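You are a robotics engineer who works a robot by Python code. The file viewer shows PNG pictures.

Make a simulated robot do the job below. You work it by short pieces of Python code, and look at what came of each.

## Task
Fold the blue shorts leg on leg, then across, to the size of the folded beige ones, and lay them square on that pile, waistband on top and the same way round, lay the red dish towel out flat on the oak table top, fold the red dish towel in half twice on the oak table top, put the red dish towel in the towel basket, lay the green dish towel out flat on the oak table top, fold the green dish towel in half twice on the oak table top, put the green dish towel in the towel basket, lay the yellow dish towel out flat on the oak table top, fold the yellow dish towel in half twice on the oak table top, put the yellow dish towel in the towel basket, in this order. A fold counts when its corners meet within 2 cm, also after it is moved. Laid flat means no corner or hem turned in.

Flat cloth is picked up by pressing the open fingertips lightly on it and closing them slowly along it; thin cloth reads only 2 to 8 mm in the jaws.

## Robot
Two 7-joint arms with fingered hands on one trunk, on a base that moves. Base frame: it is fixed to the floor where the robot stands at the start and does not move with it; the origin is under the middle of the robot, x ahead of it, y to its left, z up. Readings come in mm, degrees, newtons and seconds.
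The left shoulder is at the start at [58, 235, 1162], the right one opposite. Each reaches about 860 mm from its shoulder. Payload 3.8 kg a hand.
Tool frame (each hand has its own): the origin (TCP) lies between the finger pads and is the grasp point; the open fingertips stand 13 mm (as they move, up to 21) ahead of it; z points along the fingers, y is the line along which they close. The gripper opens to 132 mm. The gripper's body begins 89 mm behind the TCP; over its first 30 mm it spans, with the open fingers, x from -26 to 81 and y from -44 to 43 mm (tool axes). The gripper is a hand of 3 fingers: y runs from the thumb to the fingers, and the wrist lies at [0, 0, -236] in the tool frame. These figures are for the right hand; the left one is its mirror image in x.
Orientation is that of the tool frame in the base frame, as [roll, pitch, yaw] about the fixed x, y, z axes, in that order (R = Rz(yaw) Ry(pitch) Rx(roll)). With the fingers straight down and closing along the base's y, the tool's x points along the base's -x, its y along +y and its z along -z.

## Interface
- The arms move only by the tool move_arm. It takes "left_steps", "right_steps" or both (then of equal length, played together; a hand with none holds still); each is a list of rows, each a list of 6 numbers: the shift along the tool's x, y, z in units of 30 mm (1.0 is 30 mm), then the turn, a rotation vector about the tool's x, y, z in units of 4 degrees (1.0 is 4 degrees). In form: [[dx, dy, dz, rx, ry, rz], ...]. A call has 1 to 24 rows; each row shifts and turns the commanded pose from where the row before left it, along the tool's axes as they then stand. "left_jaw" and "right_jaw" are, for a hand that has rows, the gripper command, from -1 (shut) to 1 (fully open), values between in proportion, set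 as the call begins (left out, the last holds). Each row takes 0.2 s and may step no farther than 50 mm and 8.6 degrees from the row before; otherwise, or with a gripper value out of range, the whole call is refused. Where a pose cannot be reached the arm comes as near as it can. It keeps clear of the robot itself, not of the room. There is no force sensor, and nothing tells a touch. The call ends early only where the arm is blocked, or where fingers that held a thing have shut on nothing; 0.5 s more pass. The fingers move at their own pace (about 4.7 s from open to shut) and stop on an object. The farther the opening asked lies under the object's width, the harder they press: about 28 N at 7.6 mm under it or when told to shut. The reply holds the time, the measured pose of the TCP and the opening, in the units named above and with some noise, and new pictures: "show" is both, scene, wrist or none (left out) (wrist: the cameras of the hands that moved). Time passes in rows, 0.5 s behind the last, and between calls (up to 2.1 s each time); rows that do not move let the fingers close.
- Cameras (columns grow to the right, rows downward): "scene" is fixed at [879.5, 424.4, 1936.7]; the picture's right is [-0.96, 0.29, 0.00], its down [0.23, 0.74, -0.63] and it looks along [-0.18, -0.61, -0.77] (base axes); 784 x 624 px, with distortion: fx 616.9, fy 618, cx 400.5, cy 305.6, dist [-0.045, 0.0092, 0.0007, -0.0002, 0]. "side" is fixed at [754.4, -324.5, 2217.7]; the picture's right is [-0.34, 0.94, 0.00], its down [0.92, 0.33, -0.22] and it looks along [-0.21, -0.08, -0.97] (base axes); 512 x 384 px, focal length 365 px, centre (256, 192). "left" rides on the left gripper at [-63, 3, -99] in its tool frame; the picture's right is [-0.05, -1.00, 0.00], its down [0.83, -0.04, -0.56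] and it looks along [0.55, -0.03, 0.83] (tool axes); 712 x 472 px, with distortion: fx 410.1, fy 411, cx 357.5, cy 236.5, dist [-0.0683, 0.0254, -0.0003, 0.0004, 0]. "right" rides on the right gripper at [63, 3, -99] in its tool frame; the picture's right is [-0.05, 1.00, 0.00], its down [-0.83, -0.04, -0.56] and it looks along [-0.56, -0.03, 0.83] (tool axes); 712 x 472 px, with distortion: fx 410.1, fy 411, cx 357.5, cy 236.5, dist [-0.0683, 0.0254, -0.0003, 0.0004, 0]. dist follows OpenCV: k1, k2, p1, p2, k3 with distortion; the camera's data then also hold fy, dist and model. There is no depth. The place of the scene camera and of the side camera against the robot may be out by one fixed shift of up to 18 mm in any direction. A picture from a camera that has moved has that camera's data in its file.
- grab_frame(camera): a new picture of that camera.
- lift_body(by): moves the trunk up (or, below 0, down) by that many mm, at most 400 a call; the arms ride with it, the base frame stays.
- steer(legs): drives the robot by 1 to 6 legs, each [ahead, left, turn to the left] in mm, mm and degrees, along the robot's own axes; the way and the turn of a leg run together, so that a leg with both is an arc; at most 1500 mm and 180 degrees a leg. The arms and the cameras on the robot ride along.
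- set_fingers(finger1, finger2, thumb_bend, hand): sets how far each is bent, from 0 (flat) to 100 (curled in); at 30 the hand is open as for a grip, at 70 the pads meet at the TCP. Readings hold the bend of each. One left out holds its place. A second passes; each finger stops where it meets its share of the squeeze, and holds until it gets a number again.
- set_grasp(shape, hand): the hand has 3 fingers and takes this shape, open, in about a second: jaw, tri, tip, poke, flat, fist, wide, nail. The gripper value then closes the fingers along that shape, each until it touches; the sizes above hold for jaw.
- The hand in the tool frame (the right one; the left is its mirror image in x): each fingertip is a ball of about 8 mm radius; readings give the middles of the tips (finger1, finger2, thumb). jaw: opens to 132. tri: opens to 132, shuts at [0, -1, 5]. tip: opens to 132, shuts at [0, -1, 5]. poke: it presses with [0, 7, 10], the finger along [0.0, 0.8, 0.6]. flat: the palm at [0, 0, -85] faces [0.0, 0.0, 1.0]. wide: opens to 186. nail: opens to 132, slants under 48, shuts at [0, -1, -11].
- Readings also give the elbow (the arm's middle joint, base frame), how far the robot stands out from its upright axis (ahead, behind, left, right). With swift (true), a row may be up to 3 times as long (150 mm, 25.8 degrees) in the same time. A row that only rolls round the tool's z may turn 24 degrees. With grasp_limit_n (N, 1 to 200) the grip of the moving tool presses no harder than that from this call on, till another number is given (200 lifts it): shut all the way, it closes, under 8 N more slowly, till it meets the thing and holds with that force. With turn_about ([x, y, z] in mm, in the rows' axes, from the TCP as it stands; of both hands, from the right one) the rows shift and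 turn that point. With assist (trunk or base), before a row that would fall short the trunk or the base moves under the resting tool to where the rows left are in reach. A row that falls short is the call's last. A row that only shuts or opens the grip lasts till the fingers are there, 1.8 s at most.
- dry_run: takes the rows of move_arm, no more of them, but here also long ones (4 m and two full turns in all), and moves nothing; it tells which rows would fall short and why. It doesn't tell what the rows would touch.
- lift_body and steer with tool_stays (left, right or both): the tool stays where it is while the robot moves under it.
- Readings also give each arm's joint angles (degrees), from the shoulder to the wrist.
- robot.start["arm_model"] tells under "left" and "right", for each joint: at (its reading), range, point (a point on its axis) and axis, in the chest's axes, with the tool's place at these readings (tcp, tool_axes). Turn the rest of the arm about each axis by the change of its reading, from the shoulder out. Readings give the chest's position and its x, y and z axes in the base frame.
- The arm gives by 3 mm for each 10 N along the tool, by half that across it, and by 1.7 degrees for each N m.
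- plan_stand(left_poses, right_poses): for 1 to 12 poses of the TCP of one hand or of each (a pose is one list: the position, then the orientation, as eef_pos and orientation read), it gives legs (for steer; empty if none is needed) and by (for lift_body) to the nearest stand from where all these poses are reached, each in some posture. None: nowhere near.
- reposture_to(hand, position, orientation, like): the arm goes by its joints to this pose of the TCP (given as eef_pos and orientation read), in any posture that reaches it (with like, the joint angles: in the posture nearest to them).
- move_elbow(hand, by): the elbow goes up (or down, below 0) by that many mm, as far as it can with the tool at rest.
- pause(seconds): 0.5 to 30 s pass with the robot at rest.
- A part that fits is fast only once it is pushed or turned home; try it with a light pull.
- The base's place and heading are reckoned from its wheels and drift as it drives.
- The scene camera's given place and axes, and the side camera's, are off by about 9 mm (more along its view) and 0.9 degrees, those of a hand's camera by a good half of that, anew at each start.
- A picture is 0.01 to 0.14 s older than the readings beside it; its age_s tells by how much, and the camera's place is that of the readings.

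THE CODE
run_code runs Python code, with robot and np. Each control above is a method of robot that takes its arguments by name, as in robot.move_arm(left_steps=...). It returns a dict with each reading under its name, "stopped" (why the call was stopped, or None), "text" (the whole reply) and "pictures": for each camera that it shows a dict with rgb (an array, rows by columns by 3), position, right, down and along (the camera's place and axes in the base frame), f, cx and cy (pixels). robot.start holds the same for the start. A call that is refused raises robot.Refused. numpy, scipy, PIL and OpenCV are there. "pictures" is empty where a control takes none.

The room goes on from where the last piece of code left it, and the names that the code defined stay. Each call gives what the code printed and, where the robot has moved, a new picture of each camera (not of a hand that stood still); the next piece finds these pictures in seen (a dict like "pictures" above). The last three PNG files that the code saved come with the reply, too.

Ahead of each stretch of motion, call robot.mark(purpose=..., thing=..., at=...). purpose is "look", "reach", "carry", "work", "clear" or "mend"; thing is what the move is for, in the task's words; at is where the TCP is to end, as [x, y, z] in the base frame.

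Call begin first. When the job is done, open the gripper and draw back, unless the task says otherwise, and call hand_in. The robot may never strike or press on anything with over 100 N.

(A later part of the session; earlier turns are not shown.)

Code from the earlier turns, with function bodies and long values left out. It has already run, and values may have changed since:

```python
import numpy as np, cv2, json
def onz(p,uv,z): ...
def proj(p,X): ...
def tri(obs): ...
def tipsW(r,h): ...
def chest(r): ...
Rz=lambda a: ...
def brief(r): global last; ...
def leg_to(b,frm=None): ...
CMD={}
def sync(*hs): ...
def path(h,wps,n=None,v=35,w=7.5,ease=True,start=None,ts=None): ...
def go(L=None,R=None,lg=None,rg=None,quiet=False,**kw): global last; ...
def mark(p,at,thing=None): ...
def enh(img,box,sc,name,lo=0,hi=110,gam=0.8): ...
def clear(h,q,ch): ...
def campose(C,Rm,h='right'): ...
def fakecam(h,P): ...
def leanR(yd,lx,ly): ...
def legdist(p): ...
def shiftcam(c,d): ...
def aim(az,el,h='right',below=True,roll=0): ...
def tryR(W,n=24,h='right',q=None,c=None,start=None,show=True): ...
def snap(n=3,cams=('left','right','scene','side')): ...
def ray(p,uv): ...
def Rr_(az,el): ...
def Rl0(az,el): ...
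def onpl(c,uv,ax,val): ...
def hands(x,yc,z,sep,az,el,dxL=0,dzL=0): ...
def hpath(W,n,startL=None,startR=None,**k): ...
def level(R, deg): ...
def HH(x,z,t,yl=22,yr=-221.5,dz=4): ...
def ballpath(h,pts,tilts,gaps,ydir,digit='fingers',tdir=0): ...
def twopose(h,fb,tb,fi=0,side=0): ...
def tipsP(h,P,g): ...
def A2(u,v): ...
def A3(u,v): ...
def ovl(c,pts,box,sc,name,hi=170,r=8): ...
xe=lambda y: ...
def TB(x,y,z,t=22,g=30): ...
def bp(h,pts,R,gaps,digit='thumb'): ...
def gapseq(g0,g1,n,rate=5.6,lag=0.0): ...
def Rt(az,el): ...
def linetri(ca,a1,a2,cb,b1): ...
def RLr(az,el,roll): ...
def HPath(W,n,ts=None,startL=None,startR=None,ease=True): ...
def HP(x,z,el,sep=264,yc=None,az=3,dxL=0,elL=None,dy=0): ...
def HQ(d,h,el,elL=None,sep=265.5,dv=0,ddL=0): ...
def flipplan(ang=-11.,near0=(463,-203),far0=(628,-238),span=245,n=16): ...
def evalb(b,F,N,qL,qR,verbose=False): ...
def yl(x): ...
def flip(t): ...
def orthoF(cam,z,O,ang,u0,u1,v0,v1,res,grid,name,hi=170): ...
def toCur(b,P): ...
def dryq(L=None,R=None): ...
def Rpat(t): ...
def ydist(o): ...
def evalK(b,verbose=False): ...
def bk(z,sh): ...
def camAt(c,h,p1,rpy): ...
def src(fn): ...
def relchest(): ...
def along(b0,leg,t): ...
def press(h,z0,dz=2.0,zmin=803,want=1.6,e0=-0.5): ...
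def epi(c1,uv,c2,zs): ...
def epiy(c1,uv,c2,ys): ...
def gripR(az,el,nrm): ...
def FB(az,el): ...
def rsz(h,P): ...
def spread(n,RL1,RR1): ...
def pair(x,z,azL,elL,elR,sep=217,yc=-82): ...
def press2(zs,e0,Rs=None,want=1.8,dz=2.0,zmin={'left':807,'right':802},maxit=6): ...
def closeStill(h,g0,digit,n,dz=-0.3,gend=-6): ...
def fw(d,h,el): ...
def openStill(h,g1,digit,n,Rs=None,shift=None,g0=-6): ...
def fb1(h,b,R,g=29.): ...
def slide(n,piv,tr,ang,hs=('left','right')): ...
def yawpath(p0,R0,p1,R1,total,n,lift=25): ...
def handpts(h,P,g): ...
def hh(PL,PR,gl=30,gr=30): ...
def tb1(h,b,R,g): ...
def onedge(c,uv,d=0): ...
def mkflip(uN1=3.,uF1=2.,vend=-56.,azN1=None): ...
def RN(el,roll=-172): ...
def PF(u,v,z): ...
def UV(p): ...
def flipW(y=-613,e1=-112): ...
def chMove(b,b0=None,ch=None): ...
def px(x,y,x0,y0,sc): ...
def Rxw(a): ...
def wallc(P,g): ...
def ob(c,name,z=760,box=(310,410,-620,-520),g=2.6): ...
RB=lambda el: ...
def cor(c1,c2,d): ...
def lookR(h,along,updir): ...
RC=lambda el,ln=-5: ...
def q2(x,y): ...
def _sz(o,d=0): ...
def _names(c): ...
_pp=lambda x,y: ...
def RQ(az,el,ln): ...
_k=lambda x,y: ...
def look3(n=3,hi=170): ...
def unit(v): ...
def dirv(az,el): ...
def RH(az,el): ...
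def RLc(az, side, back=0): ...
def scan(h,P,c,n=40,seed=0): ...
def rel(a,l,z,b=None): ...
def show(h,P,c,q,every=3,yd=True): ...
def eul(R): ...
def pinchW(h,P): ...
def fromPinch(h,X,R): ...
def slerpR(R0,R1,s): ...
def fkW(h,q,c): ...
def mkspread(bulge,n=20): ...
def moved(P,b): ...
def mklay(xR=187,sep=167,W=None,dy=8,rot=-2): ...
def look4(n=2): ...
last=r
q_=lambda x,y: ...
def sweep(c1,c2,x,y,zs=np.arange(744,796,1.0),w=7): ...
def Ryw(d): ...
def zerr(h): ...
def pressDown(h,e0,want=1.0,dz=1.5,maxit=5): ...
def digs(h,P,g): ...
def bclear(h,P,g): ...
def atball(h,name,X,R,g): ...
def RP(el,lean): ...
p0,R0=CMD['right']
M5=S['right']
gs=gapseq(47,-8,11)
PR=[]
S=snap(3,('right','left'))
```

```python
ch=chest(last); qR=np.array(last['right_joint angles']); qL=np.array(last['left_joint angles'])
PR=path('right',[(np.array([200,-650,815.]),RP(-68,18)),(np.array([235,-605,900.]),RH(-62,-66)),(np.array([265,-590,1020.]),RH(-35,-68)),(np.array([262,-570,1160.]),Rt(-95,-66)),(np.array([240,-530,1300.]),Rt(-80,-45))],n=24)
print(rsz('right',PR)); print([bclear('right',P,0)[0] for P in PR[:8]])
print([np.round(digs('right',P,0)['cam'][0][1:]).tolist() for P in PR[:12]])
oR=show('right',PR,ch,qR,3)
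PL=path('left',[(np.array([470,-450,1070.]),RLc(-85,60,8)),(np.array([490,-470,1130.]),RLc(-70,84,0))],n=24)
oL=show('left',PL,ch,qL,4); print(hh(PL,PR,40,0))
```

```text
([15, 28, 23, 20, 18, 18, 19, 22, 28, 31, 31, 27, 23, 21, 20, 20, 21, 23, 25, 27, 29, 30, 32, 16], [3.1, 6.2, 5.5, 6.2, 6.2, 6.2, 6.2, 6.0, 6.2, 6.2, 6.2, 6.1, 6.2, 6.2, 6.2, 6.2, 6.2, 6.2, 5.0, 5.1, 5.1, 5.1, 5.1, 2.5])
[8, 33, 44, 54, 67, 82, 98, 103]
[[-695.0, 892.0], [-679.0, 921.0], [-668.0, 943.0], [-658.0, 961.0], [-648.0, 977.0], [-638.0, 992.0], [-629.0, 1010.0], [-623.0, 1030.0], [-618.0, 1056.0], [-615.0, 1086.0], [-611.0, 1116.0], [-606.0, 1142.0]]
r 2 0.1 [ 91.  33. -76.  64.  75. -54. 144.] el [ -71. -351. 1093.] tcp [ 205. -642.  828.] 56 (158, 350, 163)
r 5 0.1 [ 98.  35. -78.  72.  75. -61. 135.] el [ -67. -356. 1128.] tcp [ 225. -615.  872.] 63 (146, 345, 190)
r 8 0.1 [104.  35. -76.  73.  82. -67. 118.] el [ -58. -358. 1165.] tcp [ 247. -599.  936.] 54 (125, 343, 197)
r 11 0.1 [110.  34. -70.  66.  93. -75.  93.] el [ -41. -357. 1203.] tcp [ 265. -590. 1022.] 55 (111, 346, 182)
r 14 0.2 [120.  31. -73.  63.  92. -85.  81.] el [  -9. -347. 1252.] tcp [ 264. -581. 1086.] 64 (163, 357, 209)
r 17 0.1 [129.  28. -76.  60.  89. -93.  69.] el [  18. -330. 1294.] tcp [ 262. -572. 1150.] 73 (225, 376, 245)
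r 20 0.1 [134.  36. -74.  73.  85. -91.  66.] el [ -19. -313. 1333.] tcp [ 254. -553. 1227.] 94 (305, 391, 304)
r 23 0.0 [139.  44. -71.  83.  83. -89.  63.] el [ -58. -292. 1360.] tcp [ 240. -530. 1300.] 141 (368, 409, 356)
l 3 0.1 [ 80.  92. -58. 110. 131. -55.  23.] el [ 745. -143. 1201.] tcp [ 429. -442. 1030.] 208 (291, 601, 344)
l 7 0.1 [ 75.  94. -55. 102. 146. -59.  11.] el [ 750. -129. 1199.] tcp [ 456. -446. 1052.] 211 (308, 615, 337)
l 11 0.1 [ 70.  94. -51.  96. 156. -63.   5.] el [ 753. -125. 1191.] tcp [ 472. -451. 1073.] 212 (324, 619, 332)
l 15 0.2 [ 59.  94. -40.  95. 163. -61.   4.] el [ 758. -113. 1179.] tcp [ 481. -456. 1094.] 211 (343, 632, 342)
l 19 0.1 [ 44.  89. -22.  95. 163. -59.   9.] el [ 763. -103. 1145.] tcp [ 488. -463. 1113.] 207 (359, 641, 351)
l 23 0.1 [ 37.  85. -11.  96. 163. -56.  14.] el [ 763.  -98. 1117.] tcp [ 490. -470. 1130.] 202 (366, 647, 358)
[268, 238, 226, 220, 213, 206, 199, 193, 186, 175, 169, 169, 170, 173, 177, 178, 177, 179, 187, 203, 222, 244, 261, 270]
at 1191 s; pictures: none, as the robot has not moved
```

```python
PL=path('left',[(np.array([470,-455,1110.]),RLc(-84,76,4))],n=24)
oL=show('left',PL,ch,qL,12); print(min(hh(PL,PR,40,0)))
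mark('mend',PR[-1][0])
r=go(L=PL,R=PR,lg=50)
print(last['right_fingertips'])
r=robot.pause(seconds=1.0); last=r
def lookAir(c0,half=120):
    S=snap(2)
    enh(S['left']['rgb'],(0,0,712,472),1.5,'a.png',hi=200)
    u=proj(S['scene'],np.array(c0,float)).ravel().astype(int); v=proj(S['side'],np.array(c0,float)).ravel().astype(int)
    enh(S['scene']['rgb'],(max(0,u[0]-half),max(0,u[1]-half),u[0]+half,u[1]+half),4,'b.png',hi=220)
    enh(S['side']['rgb'],(max(0,v[0]-half*2//3),max(0,v[1]-half*2//3),v[0]+half*2//3,v[1]+half*2//3),6,'c.png',hi=220)
    return S
S=lookAir((260,-530,1090))
```

```text
l 11 0.1 [ 74.  92. -53. 103. 147. -57.  12.] el [ 748. -137. 1192.] tcp [ 435. -448. 1060.] 204 (299, 607, 333)
l 23 0.1 [ 57.  86. -33.  90. 163. -69.   6.] el [ 753. -134. 1146.] tcp [ 470. -455. 1110.] 208 (329, 610, 320)
134
t 1196.9 stopped None base [212.3, 29.8, -88.2] chest [210.2, 15.0, 1145.3] trunk [-442.0, 40.0]
  left [470.6, -455.7, 1109.6] [164.8, 75.2, -8.6] gap 49.1 q [ 56.  86. -32.  90. 162. -69.   7.] el [ 753. -135. 1144.]
  right [240.6, -531.1, 1300.4] [135.1, 0.2, 10.0] gap 0.0 q [140.  44. -71.  83.  83. -89.  63.] el [ -57. -291. 1361.]
  err left [ 0.6 -0.7 -0.4] [ 0.2 -0.3  0.1] gap 49.1 tipz [1121.7 1099.2 1106.3]
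  err right [ 0.6 -1.1  0.4] [ 0.1  0.2 -0. ] gap 0.0 tipz [1298.1 1298.7 1293.3]
[[12.5, 0.6, 3.8], [-12.0, 3.2, 5.6], [0.0, -5.7, 4.3]]
at 1200 s; pictures: scene, right, left, side, a.png, b.png, c.png
```

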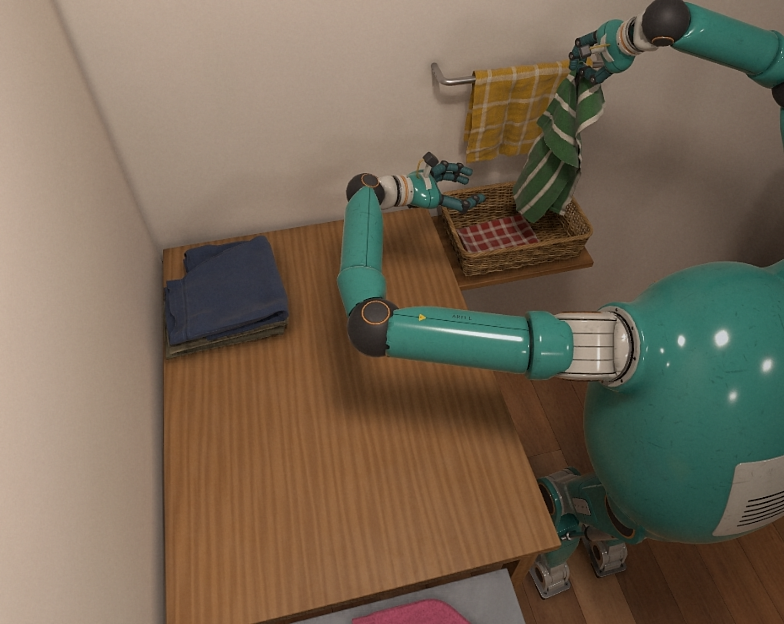

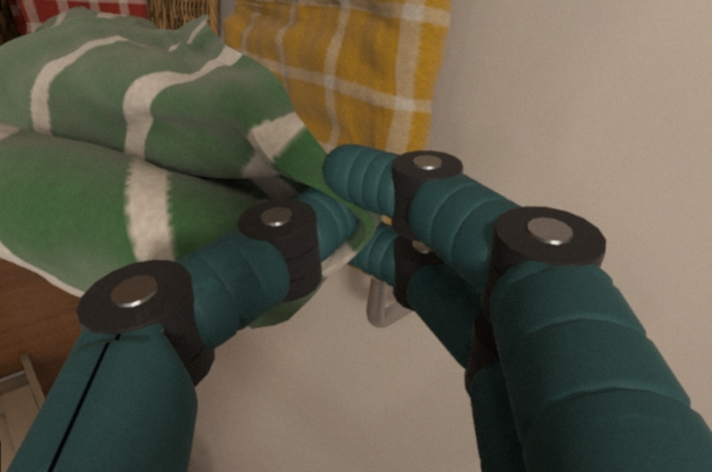

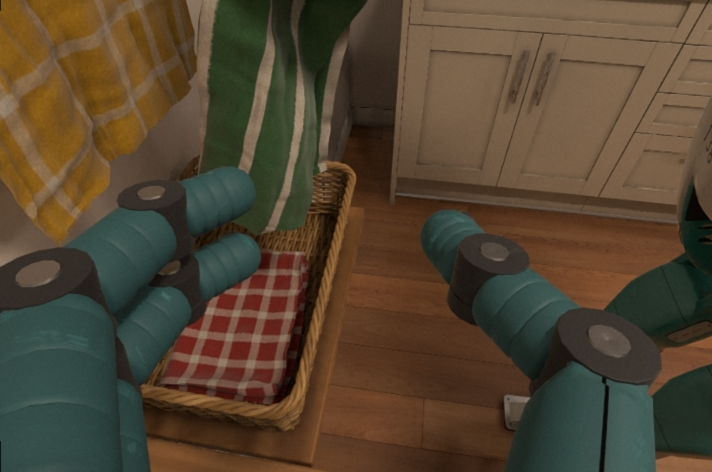

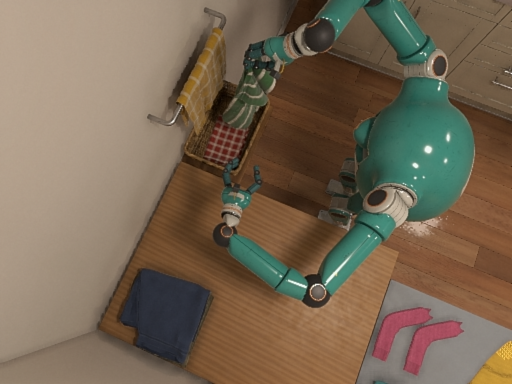

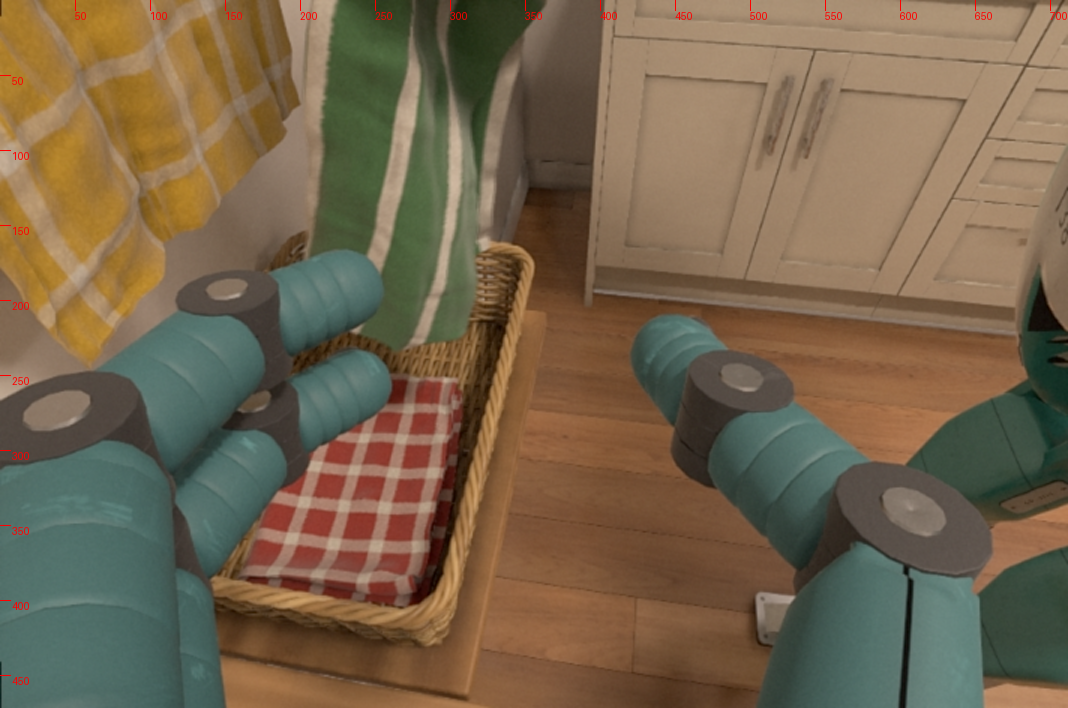

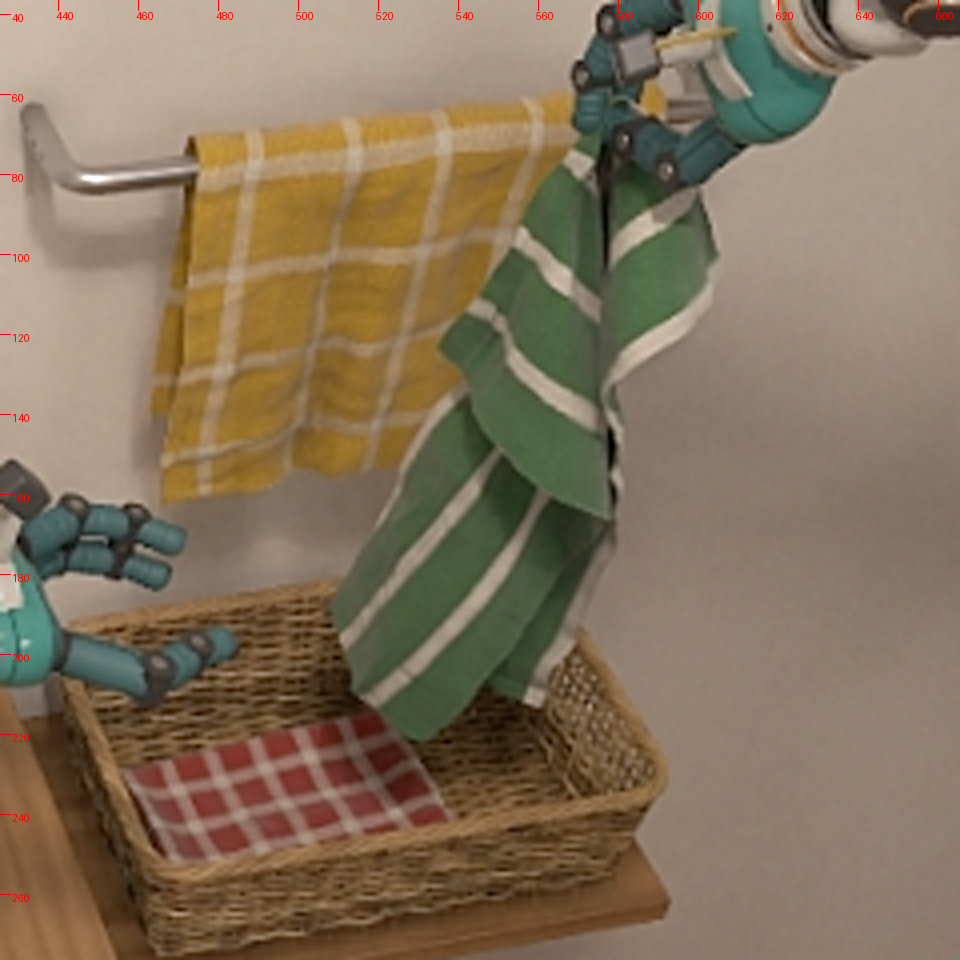

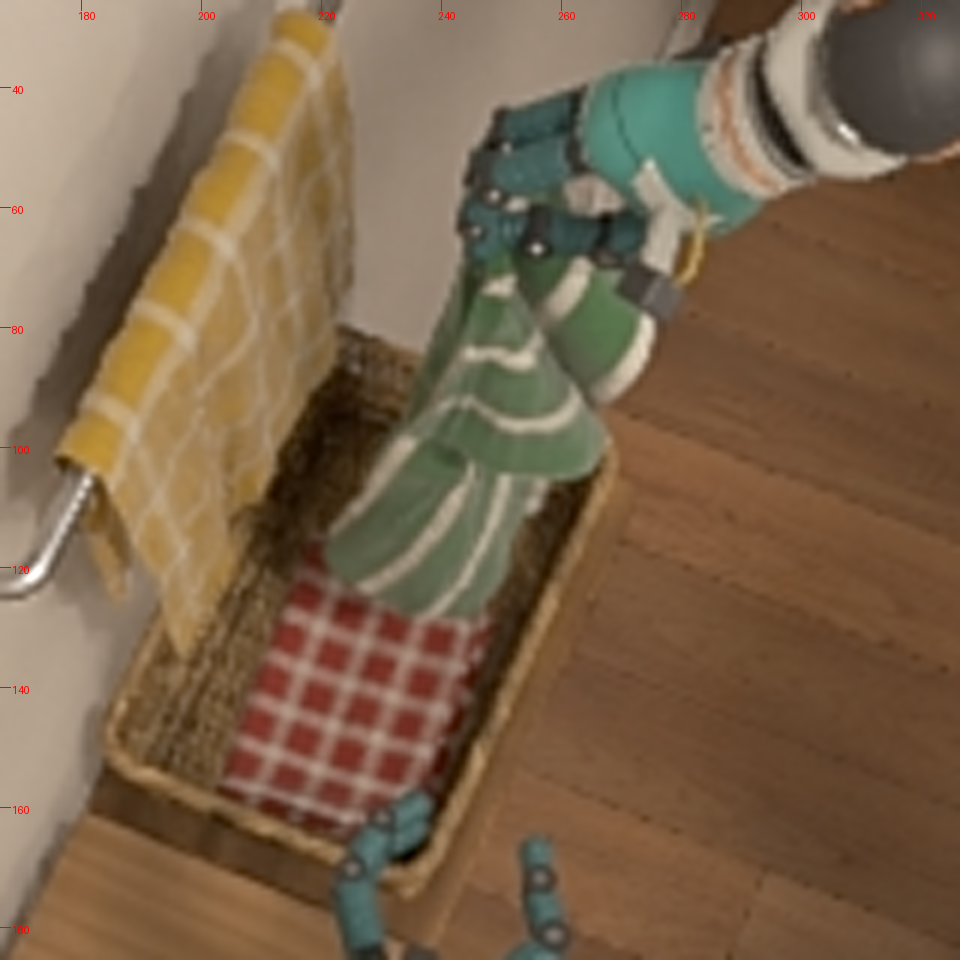

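```python
enh(S['right']['rgb'],(0,0,400,330),2.8,'a.png',hi=170)
print('A corner',tri([(S['scene'],(535.3,123)),(S['right'],(205,17))]))
print('hem s6',tri([(S['scene'],(544,112)),(S['right'],(239,52))]))
print('hem s5',tri([(S['scene'],(554,95)),(S['right'],(268,92))]))
print('edge',tri([(S['scene'],(565,161)),(S['side'],(258,105))]), tri([(S['scene'],(577,166)),(S['side'],(268,100))]))
print('C corner',tri([(S['scene'],(605,101)),(S['right'],(250,327))]))
```

```text
A corner (array([ 288.3, -557.5, 1165.6]), [0.3775964401385519, 0.37759644013871885])
hem s6 (array([ 273.5, -560.1, 1189.3]), [2.2860459034839944, 2.2860459034838176])
hem s5 (array([ 263.9, -548.4, 1233.5]), [0.3793769315053691, 0.3793769315053132])
edge (array([ 241.5, -496.3, 1100.2]), [6.939332141502537, 6.939332141502269]) (array([ 219.7, -472.4, 1102.1]), [1.7312120509127433, 1.7312120509127484])
C corner (array([ 125.8, -558.5, 1194.1]), [4.640842879735843, 4.640842879735706])
at 1200 s; pictures: a.png
```

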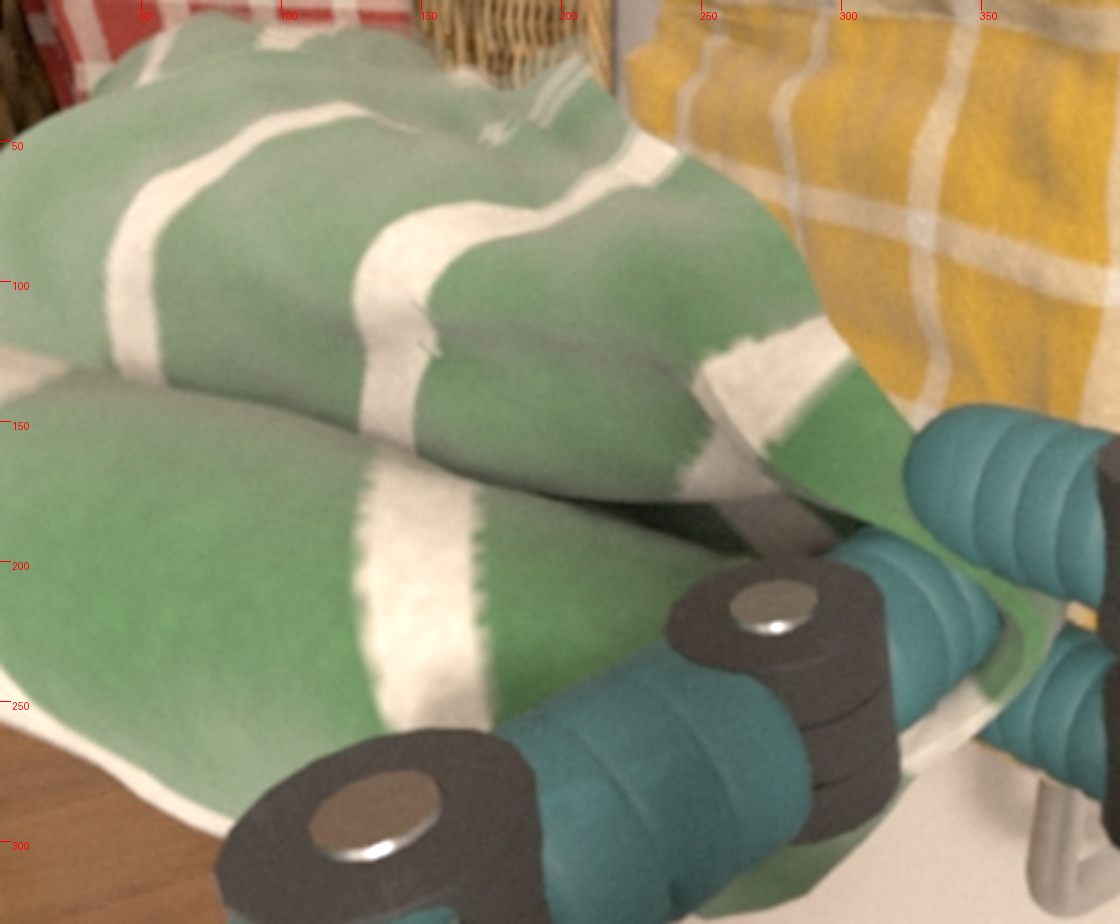

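```python
mark('mend',(540,-95,1300))
r=robot.steer(legs=[leg_to((-20,-100,0))]); last=r; sync(); brief(r)
print(last['right_fingertips'])
```

```text
t 1203.8 stopped None base [-35.2, -90.8, -5.6] chest [-16.7, -95.0, 1145.2] trunk [-441.0, 41.0]
  left [482.7, 104.8, 1109.5] [164.9, 75.2, 74.3] gap 49.1 q [ 56.  86. -32.  90. 162. -69.   7.] el [ 199.  424. 1144.]
  right [529.1, -132.5, 1300.1] [135.1, 0.2, 92.8] gap 0.0 q [140.  44. -71.  83.  83. -89.  63.] el [ 254. -398. 1361.]
[[11.7, 0.0, 2.9], [-12.0, 3.2, 5.6], [0.3, -6.1, 3.6]]
at 1204 s; pictures: scene, right, left, side
```

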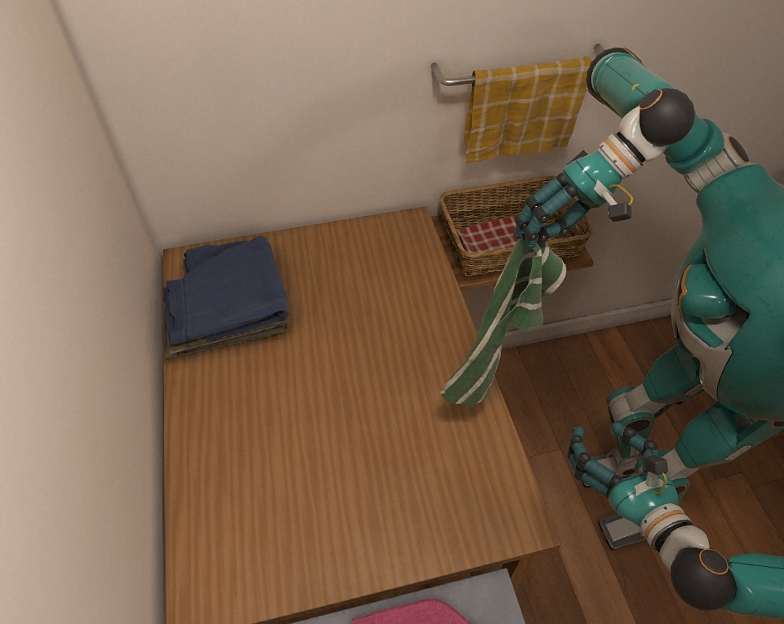

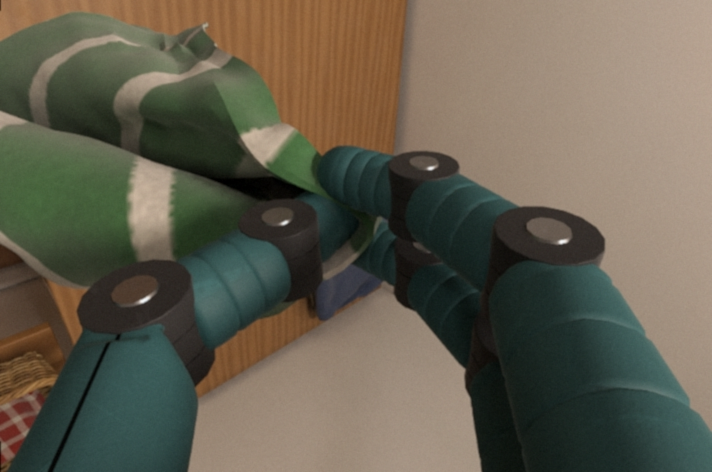

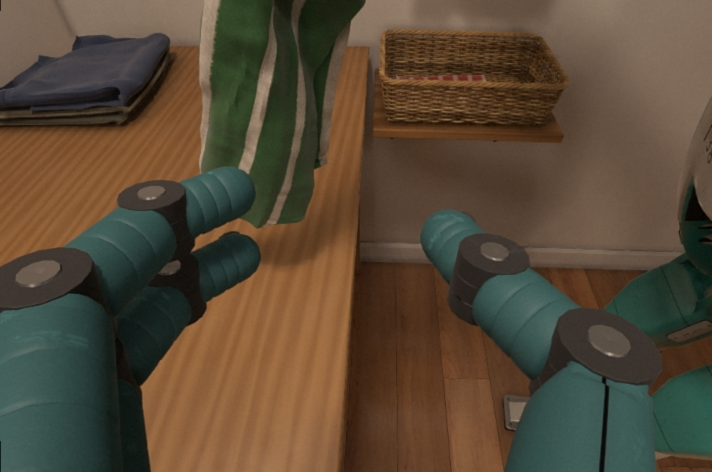

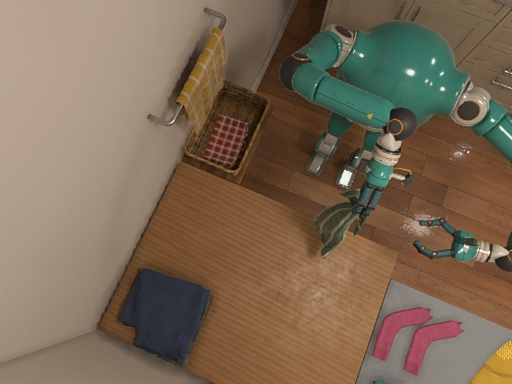

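```python
S=snap(3)
g=S['left']['rgb'].astype(float)
enh(S['left']['rgb'],(300,30,420,472),2.2,'a.png',hi=200)
for uv in ((346,460),(352,330),(359,180),(368,48)):
    X=onz(S['left'],uv,800.5); print(np.round(X),round(xe(X[1])),round(X[0]-xe(X[1])))
for h in ('left','right'):
    X=tipsW(last,h); print(h,[np.round(proj(S['scene'],x).ravel(),1).tolist() for x in X],[np.round(proj(S['side'],x).ravel(),1).tolist() for x in X])
enh(S['scene']['rgb'],(490,200,660,460),4,'b.png',hi=220)
enh(S['side']['rgb'],(300,170,450,275),7,'c.png',hi=220)
```

```text
[490.  92. 800.] 489 0
[484. -39. 800.] 482 2
[ 474. -290.  800.] 469 4
[ 448. -757.  800.] 445 3
left [[573.8, 429.6], [571.4, 441.0], [613.5, 426.7]] [[415.6, 243.3], [414.4, 245.1], [420.9, 223.8]]
right [[523.8, 242.7], [514.0, 232.1], [522.1, 239.1]] [[360.7, 213.6], [351.3, 212.4], [356.2, 211.2]]
at 1207 s; pictures: a.png, b.png, c.png
```

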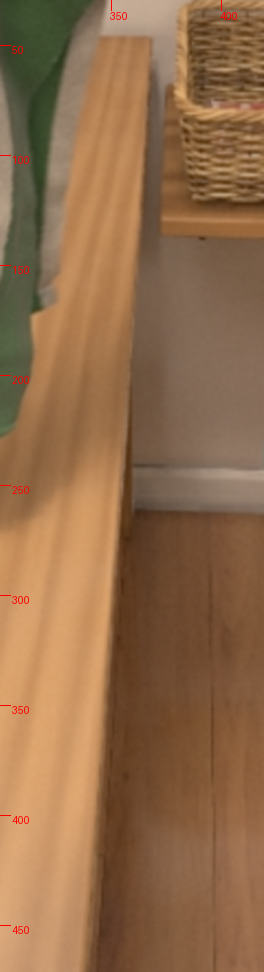

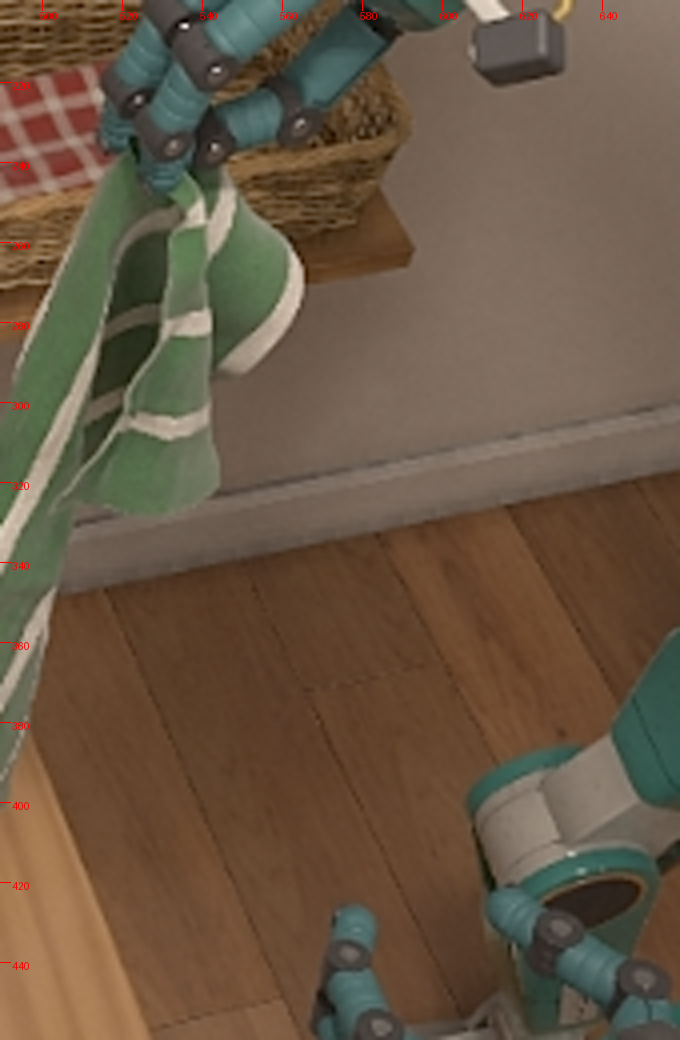

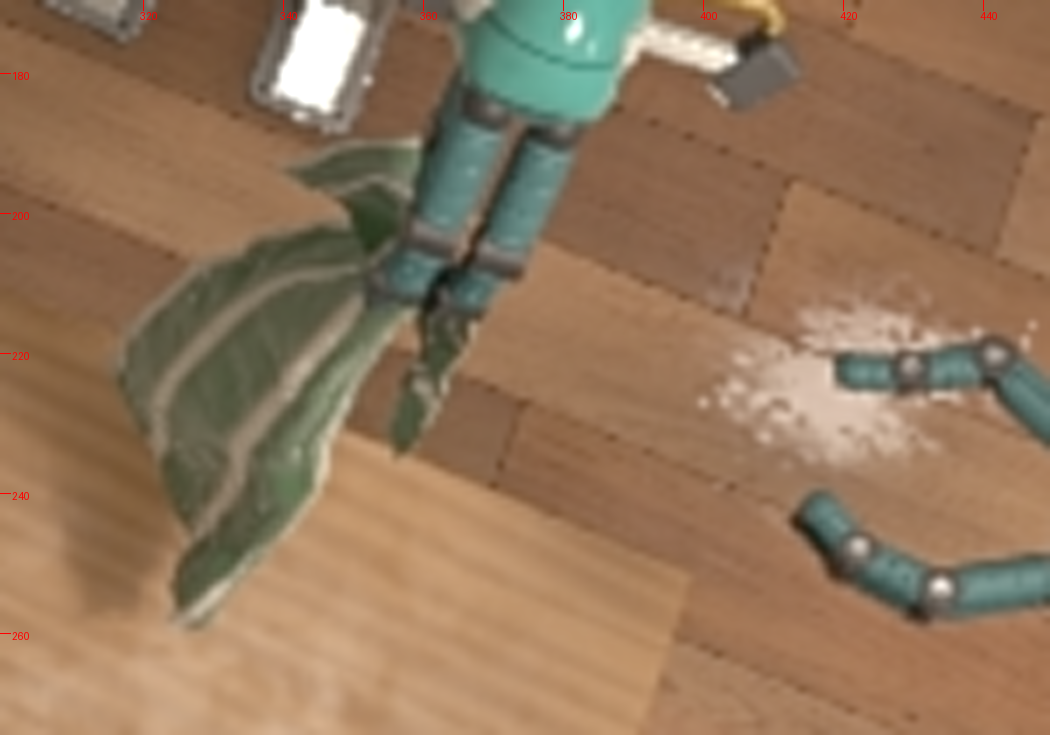

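```python
Xc,res=tri([(S['scene'],(501,325)),(S['side'],(356.5,234)),(S['right'],(206,24))]); print(Xc,res)
ch=chest(last); qR=np.array(last['right_joint angles']); qL=np.array(last['left_joint angles'])
pR2=np.array([455,-165,1310.]); RR2=Rt(66,-45)
Xe=pR2+Rz(63.4)@(Xc-CMD['right'][0]); print(Xe)
RL_=RLc(-6,86)
PR=path('right',[(pR2,RR2)],n=12); PL=path('left',[(Xe-RL_[:,2]*70+np.array([0,0,10]),RL_)],n=12)
oR=show('right',PR,ch,qR,6); oL=show('left',PL,ch,qL,6); print(hh(PL,PR,50,0), max(rsz('right',PR)[1]))
```

```text
[ 560.   -87.5 1162.8] [3.5898723807913204, 3.2723347871342434, 4.79558070282266]
[ 428.6 -117.2 1172.7]
r 5 0.1 [130.  57. -60.  92.  97. -78.  32.] el [ 243. -479. 1327.] tcp [ 492. -149. 1305.] 195 (202, 238, 487)
r 11 0.1 [121.  60. -49.  86. 117. -82.  -5.] el [ 246. -506. 1292.] tcp [ 455. -165. 1310.] 156 (162, 212, 413)
l 5 0.0 [ 61.  82. -32.  99. 163. -59.  15.] el [ 219.  413. 1137.] tcp [ 459.   29. 1149.] 678 (778, 1129, 997)
l 11 0.0 [ 70.  76. -36. 106. 162. -49.  22.] el [ 252.  389. 1133.] tcp [ 436.  -48. 1188.] 600 (777, 1107, 922)
[255, 242, 229, 216, 203, 190, 177, 164, 152, 140, 128, 122] 5.7
at 1207 s; pictures: none, as the robot has not moved
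```

```python
mark('mend',PL[-1][0])
r=go(L=PL,R=PR,lg=56)
r=robot.pause(seconds=1.5); last=r
S=lookAir((440,-130,1180),90)
enh(S['right']['rgb'],(0,0,400,330),2.4,'c.png',hi=170)
```

```text
t 1210.2 stopped None base [-35.3, -90.9, -5.6] chest [-16.6, -95.1, 1144.6] trunk [-441.0, 41.0]
  left [435.1, -48.4, 1187.2] [-179.7, 85.7, 84.3] gap 55.0 q [ 60.  63. -16. 106. 141. -57.  40.] el [ 265.  363. 1062.]
  right [454.3, -165.4, 1310.6] [134.8, 0.2, 156.0] gap 0.0 q [120.  60. -48.  86. 116. -82.  -5.] el [ 248. -506. 1289.]
  err left [-0.8 -0.7 -0.4] [ 0.3 -0.   0. ] gap 55.0 tipz [1199.3 1174.9 1186.3]
  err right [-0.7 -0.4  0.6] [ 0.1 -0.3  0. ] gap 0.0 tipz [1307.5 1309.  1303.7]
at 1213 s; pictures: scene, right, left, side, a.png, b.png, c.png
```

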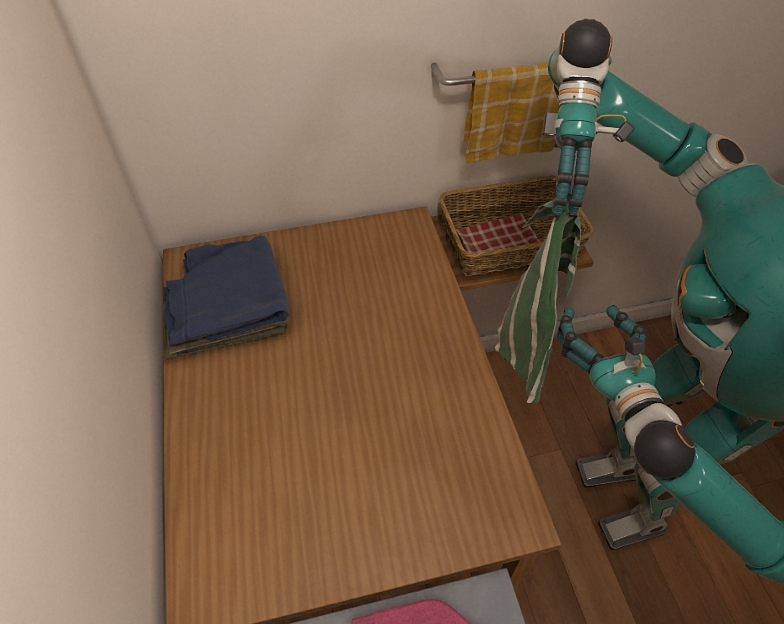

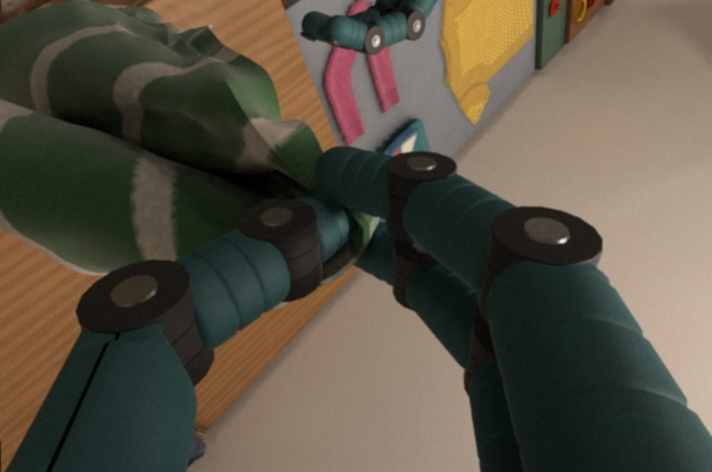

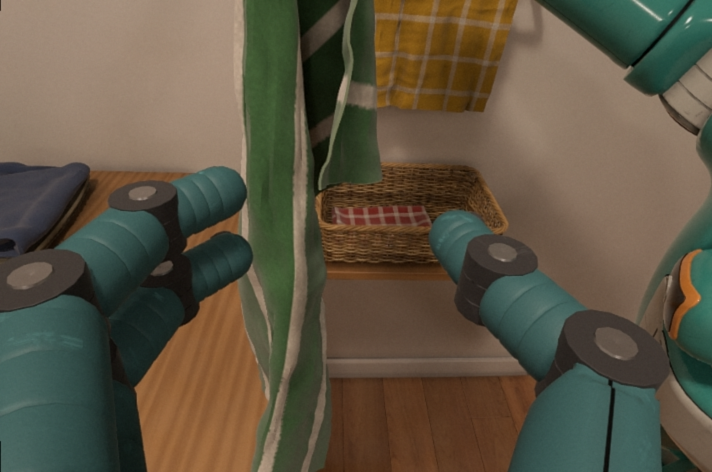

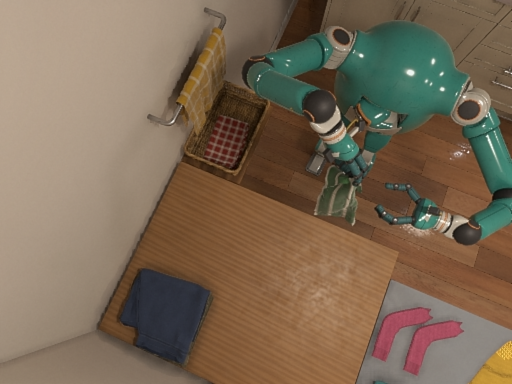

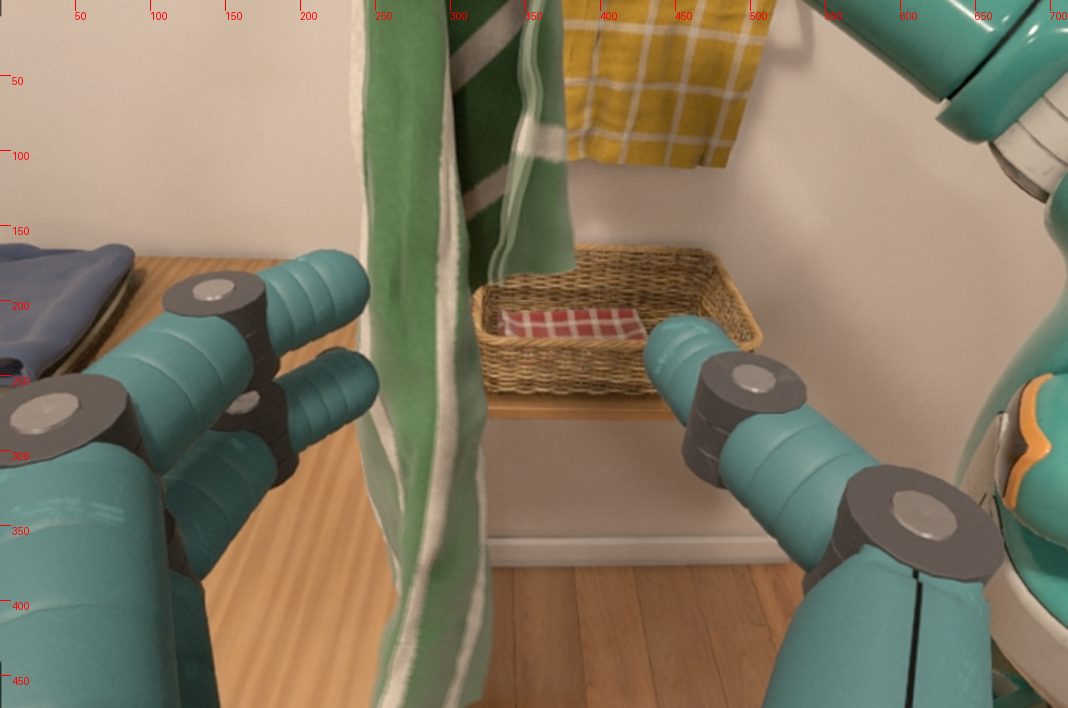

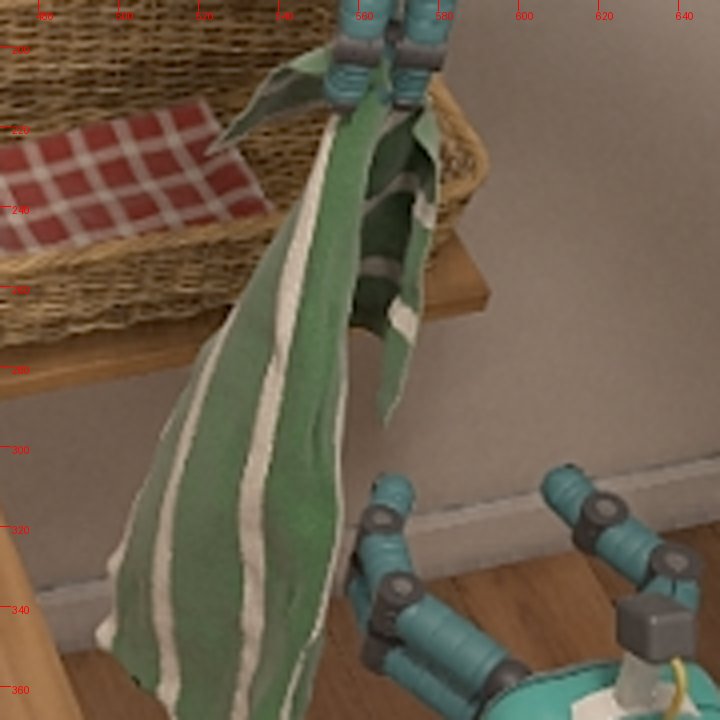

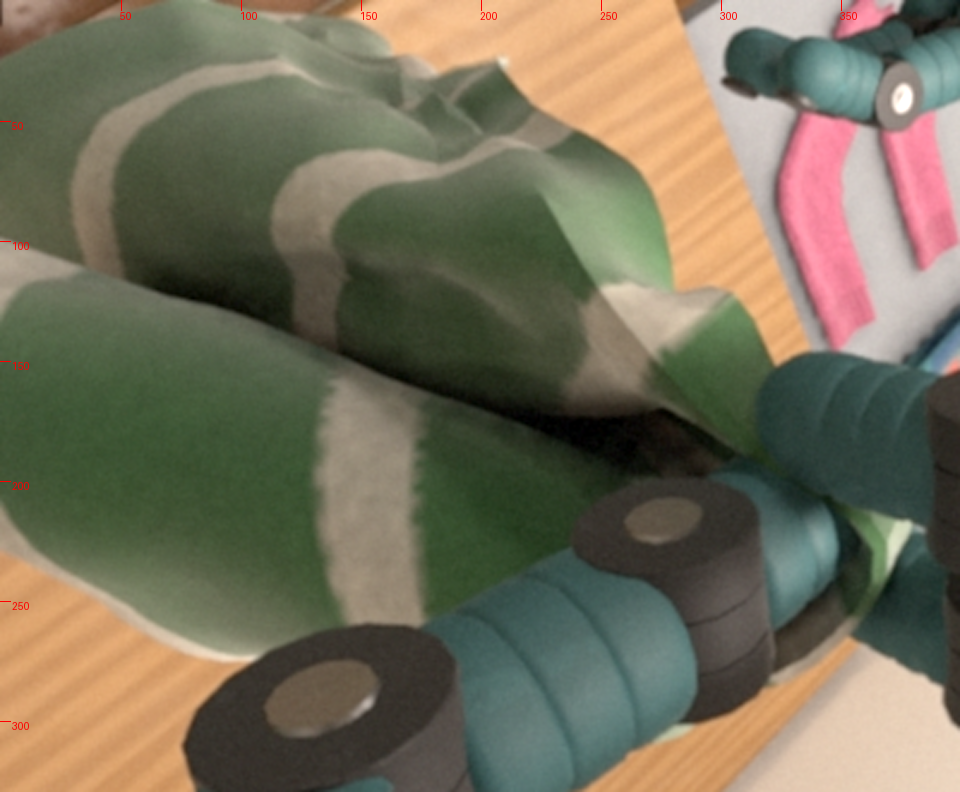

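```python
S=snap(3)
enh(S['left']['rgb'],(220,0,440,240),4,'a.png',hi=200)
enh(S['scene']['rgb'],(530,200,610,320),8,'b.png',hi=200)
```

```text
at 1213 s; pictures: a.png, b.png
```

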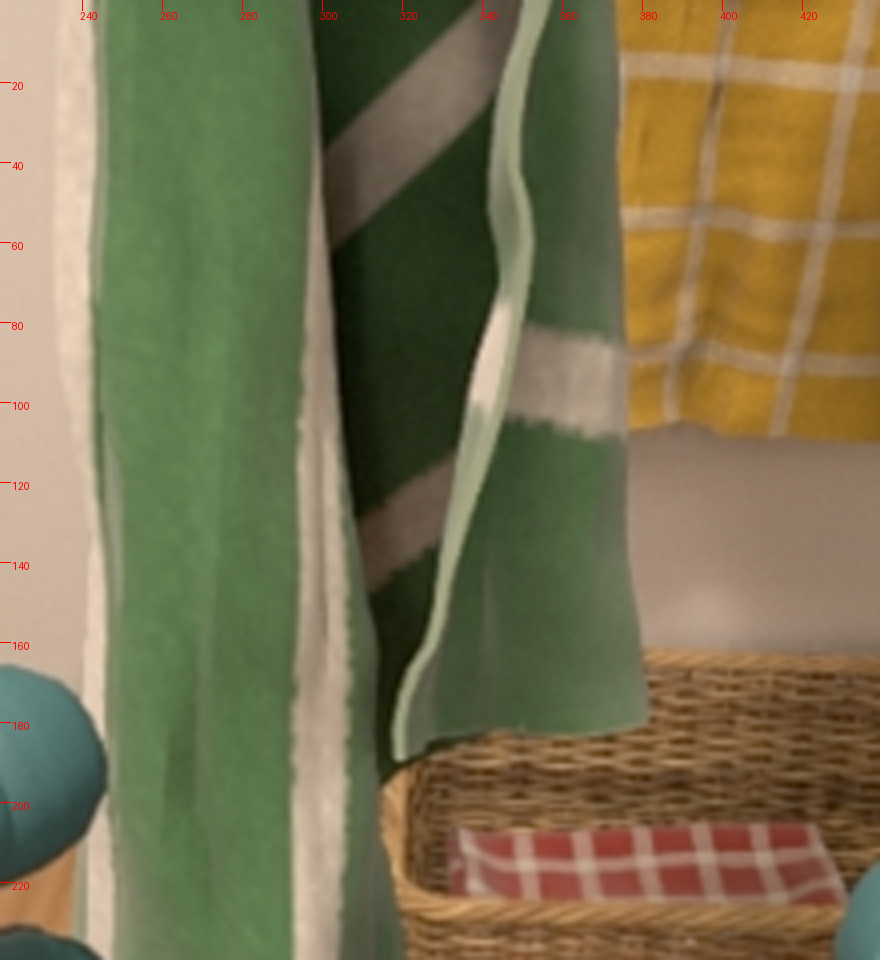

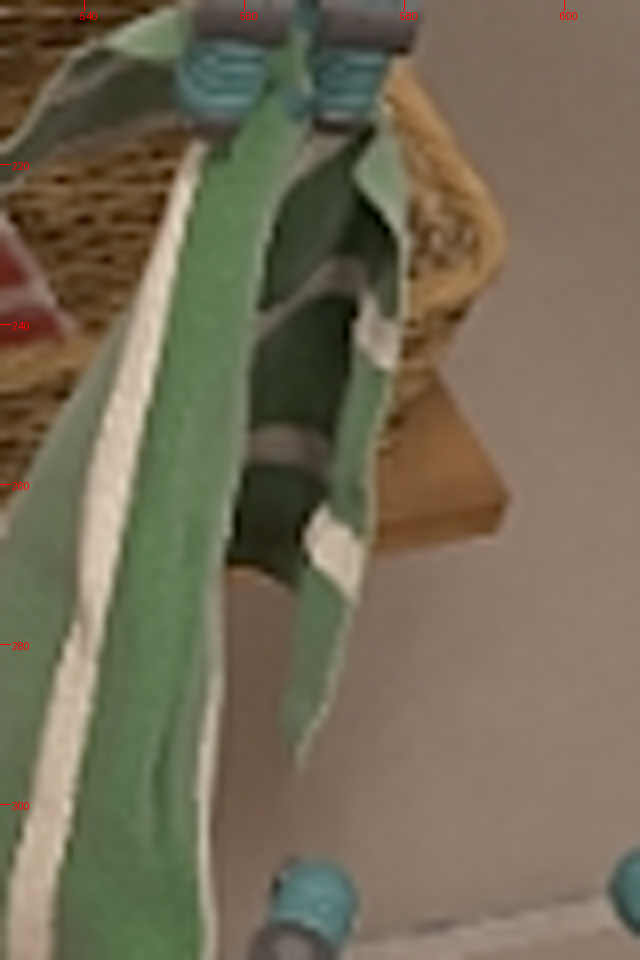

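```python
print('corner',tri([(S['left'],(320,189)),(S['scene'],(567,295.3))]))
print('corner+right',tri([(S['left'],(320,189)),(S['right'],(209,25))]))
print('stripe low',tri([(S['left'],(346,103)),(S['scene'],(574,274.5))]),tri([(S['left'],(346,103)),(S['right'],(225,46))]))
print('body edge',tri([(S['left'],(305,170)),(S['scene'],(555,300))]),tri([(S['left'],(303,100)),(S['scene'],(556,280))]))
for h in ('left',):
    X=tipsW(last,h); print(h,np.round(X),[np.round(proj(S['scene'],x).ravel(),1).tolist() for x in X])
```

```text
corner (array([ 438.6, -105.2, 1169.8]), [0.8361276000409229, 0.8361276000408224])
corner+right (array([ 437.4, -111.5, 1166.5]), [0.5451060918251468, 0.545106091825289])
stripe low (array([ 428. , -117.5, 1203.2]), [0.983019319050327, 0.9830193190503829]) (array([ 431.5, -124.6, 1202.9]), [5.161044063850085, 5.1610440638501105])
body edge (array([ 451.4, -109.7, 1168.9]), [10.151816855823192, 10.151816855823368]) (array([ 450.3, -123.6, 1197.5]), [7.365060002208865, 7.365060002208818])
left [[ 470.  -59. 1199.]
 [ 471.  -55. 1175.]
 [ 398.  -48. 1186.]] [[566.4, 309.5], [563.5, 321.1], [610.0, 309.9]]
at 1213 s; pictures: none, as the robot has not moved
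```

```python
RL_=RLc(-9,86); G=np.array([429,-128,1178.]); pG=G-5*RL_[:,2]
PL=path('left',[(pG-RL_[:,2]*42,RL_),(pG,RL_)],n=9,ts=[0.62,1])
mark('mend',pG)
r=go(L=PL,lg=23,quiet=True)
S=snap(1,('left',)); enh(S['left']['rgb'],(150,0,570,330),2.2,'a.png',hi=200)
print(np.round(tipsW(last,'left')))
enh(snap(1,('scene',))['scene']['rgb'],(530,200,630,340),6,'b.png',hi=200)
```

```text
err left [-1.   0.4  0.2] [-0.1  0.1  0. ] gap 22.2 tipz [1189.7 1166.1 1178. ]
[[ 447. -132. 1190.]
 [ 446. -130. 1166.]
 [ 408. -123. 1178.]]
at 1216 s; pictures: scene, left, side, a.png, b.png
```

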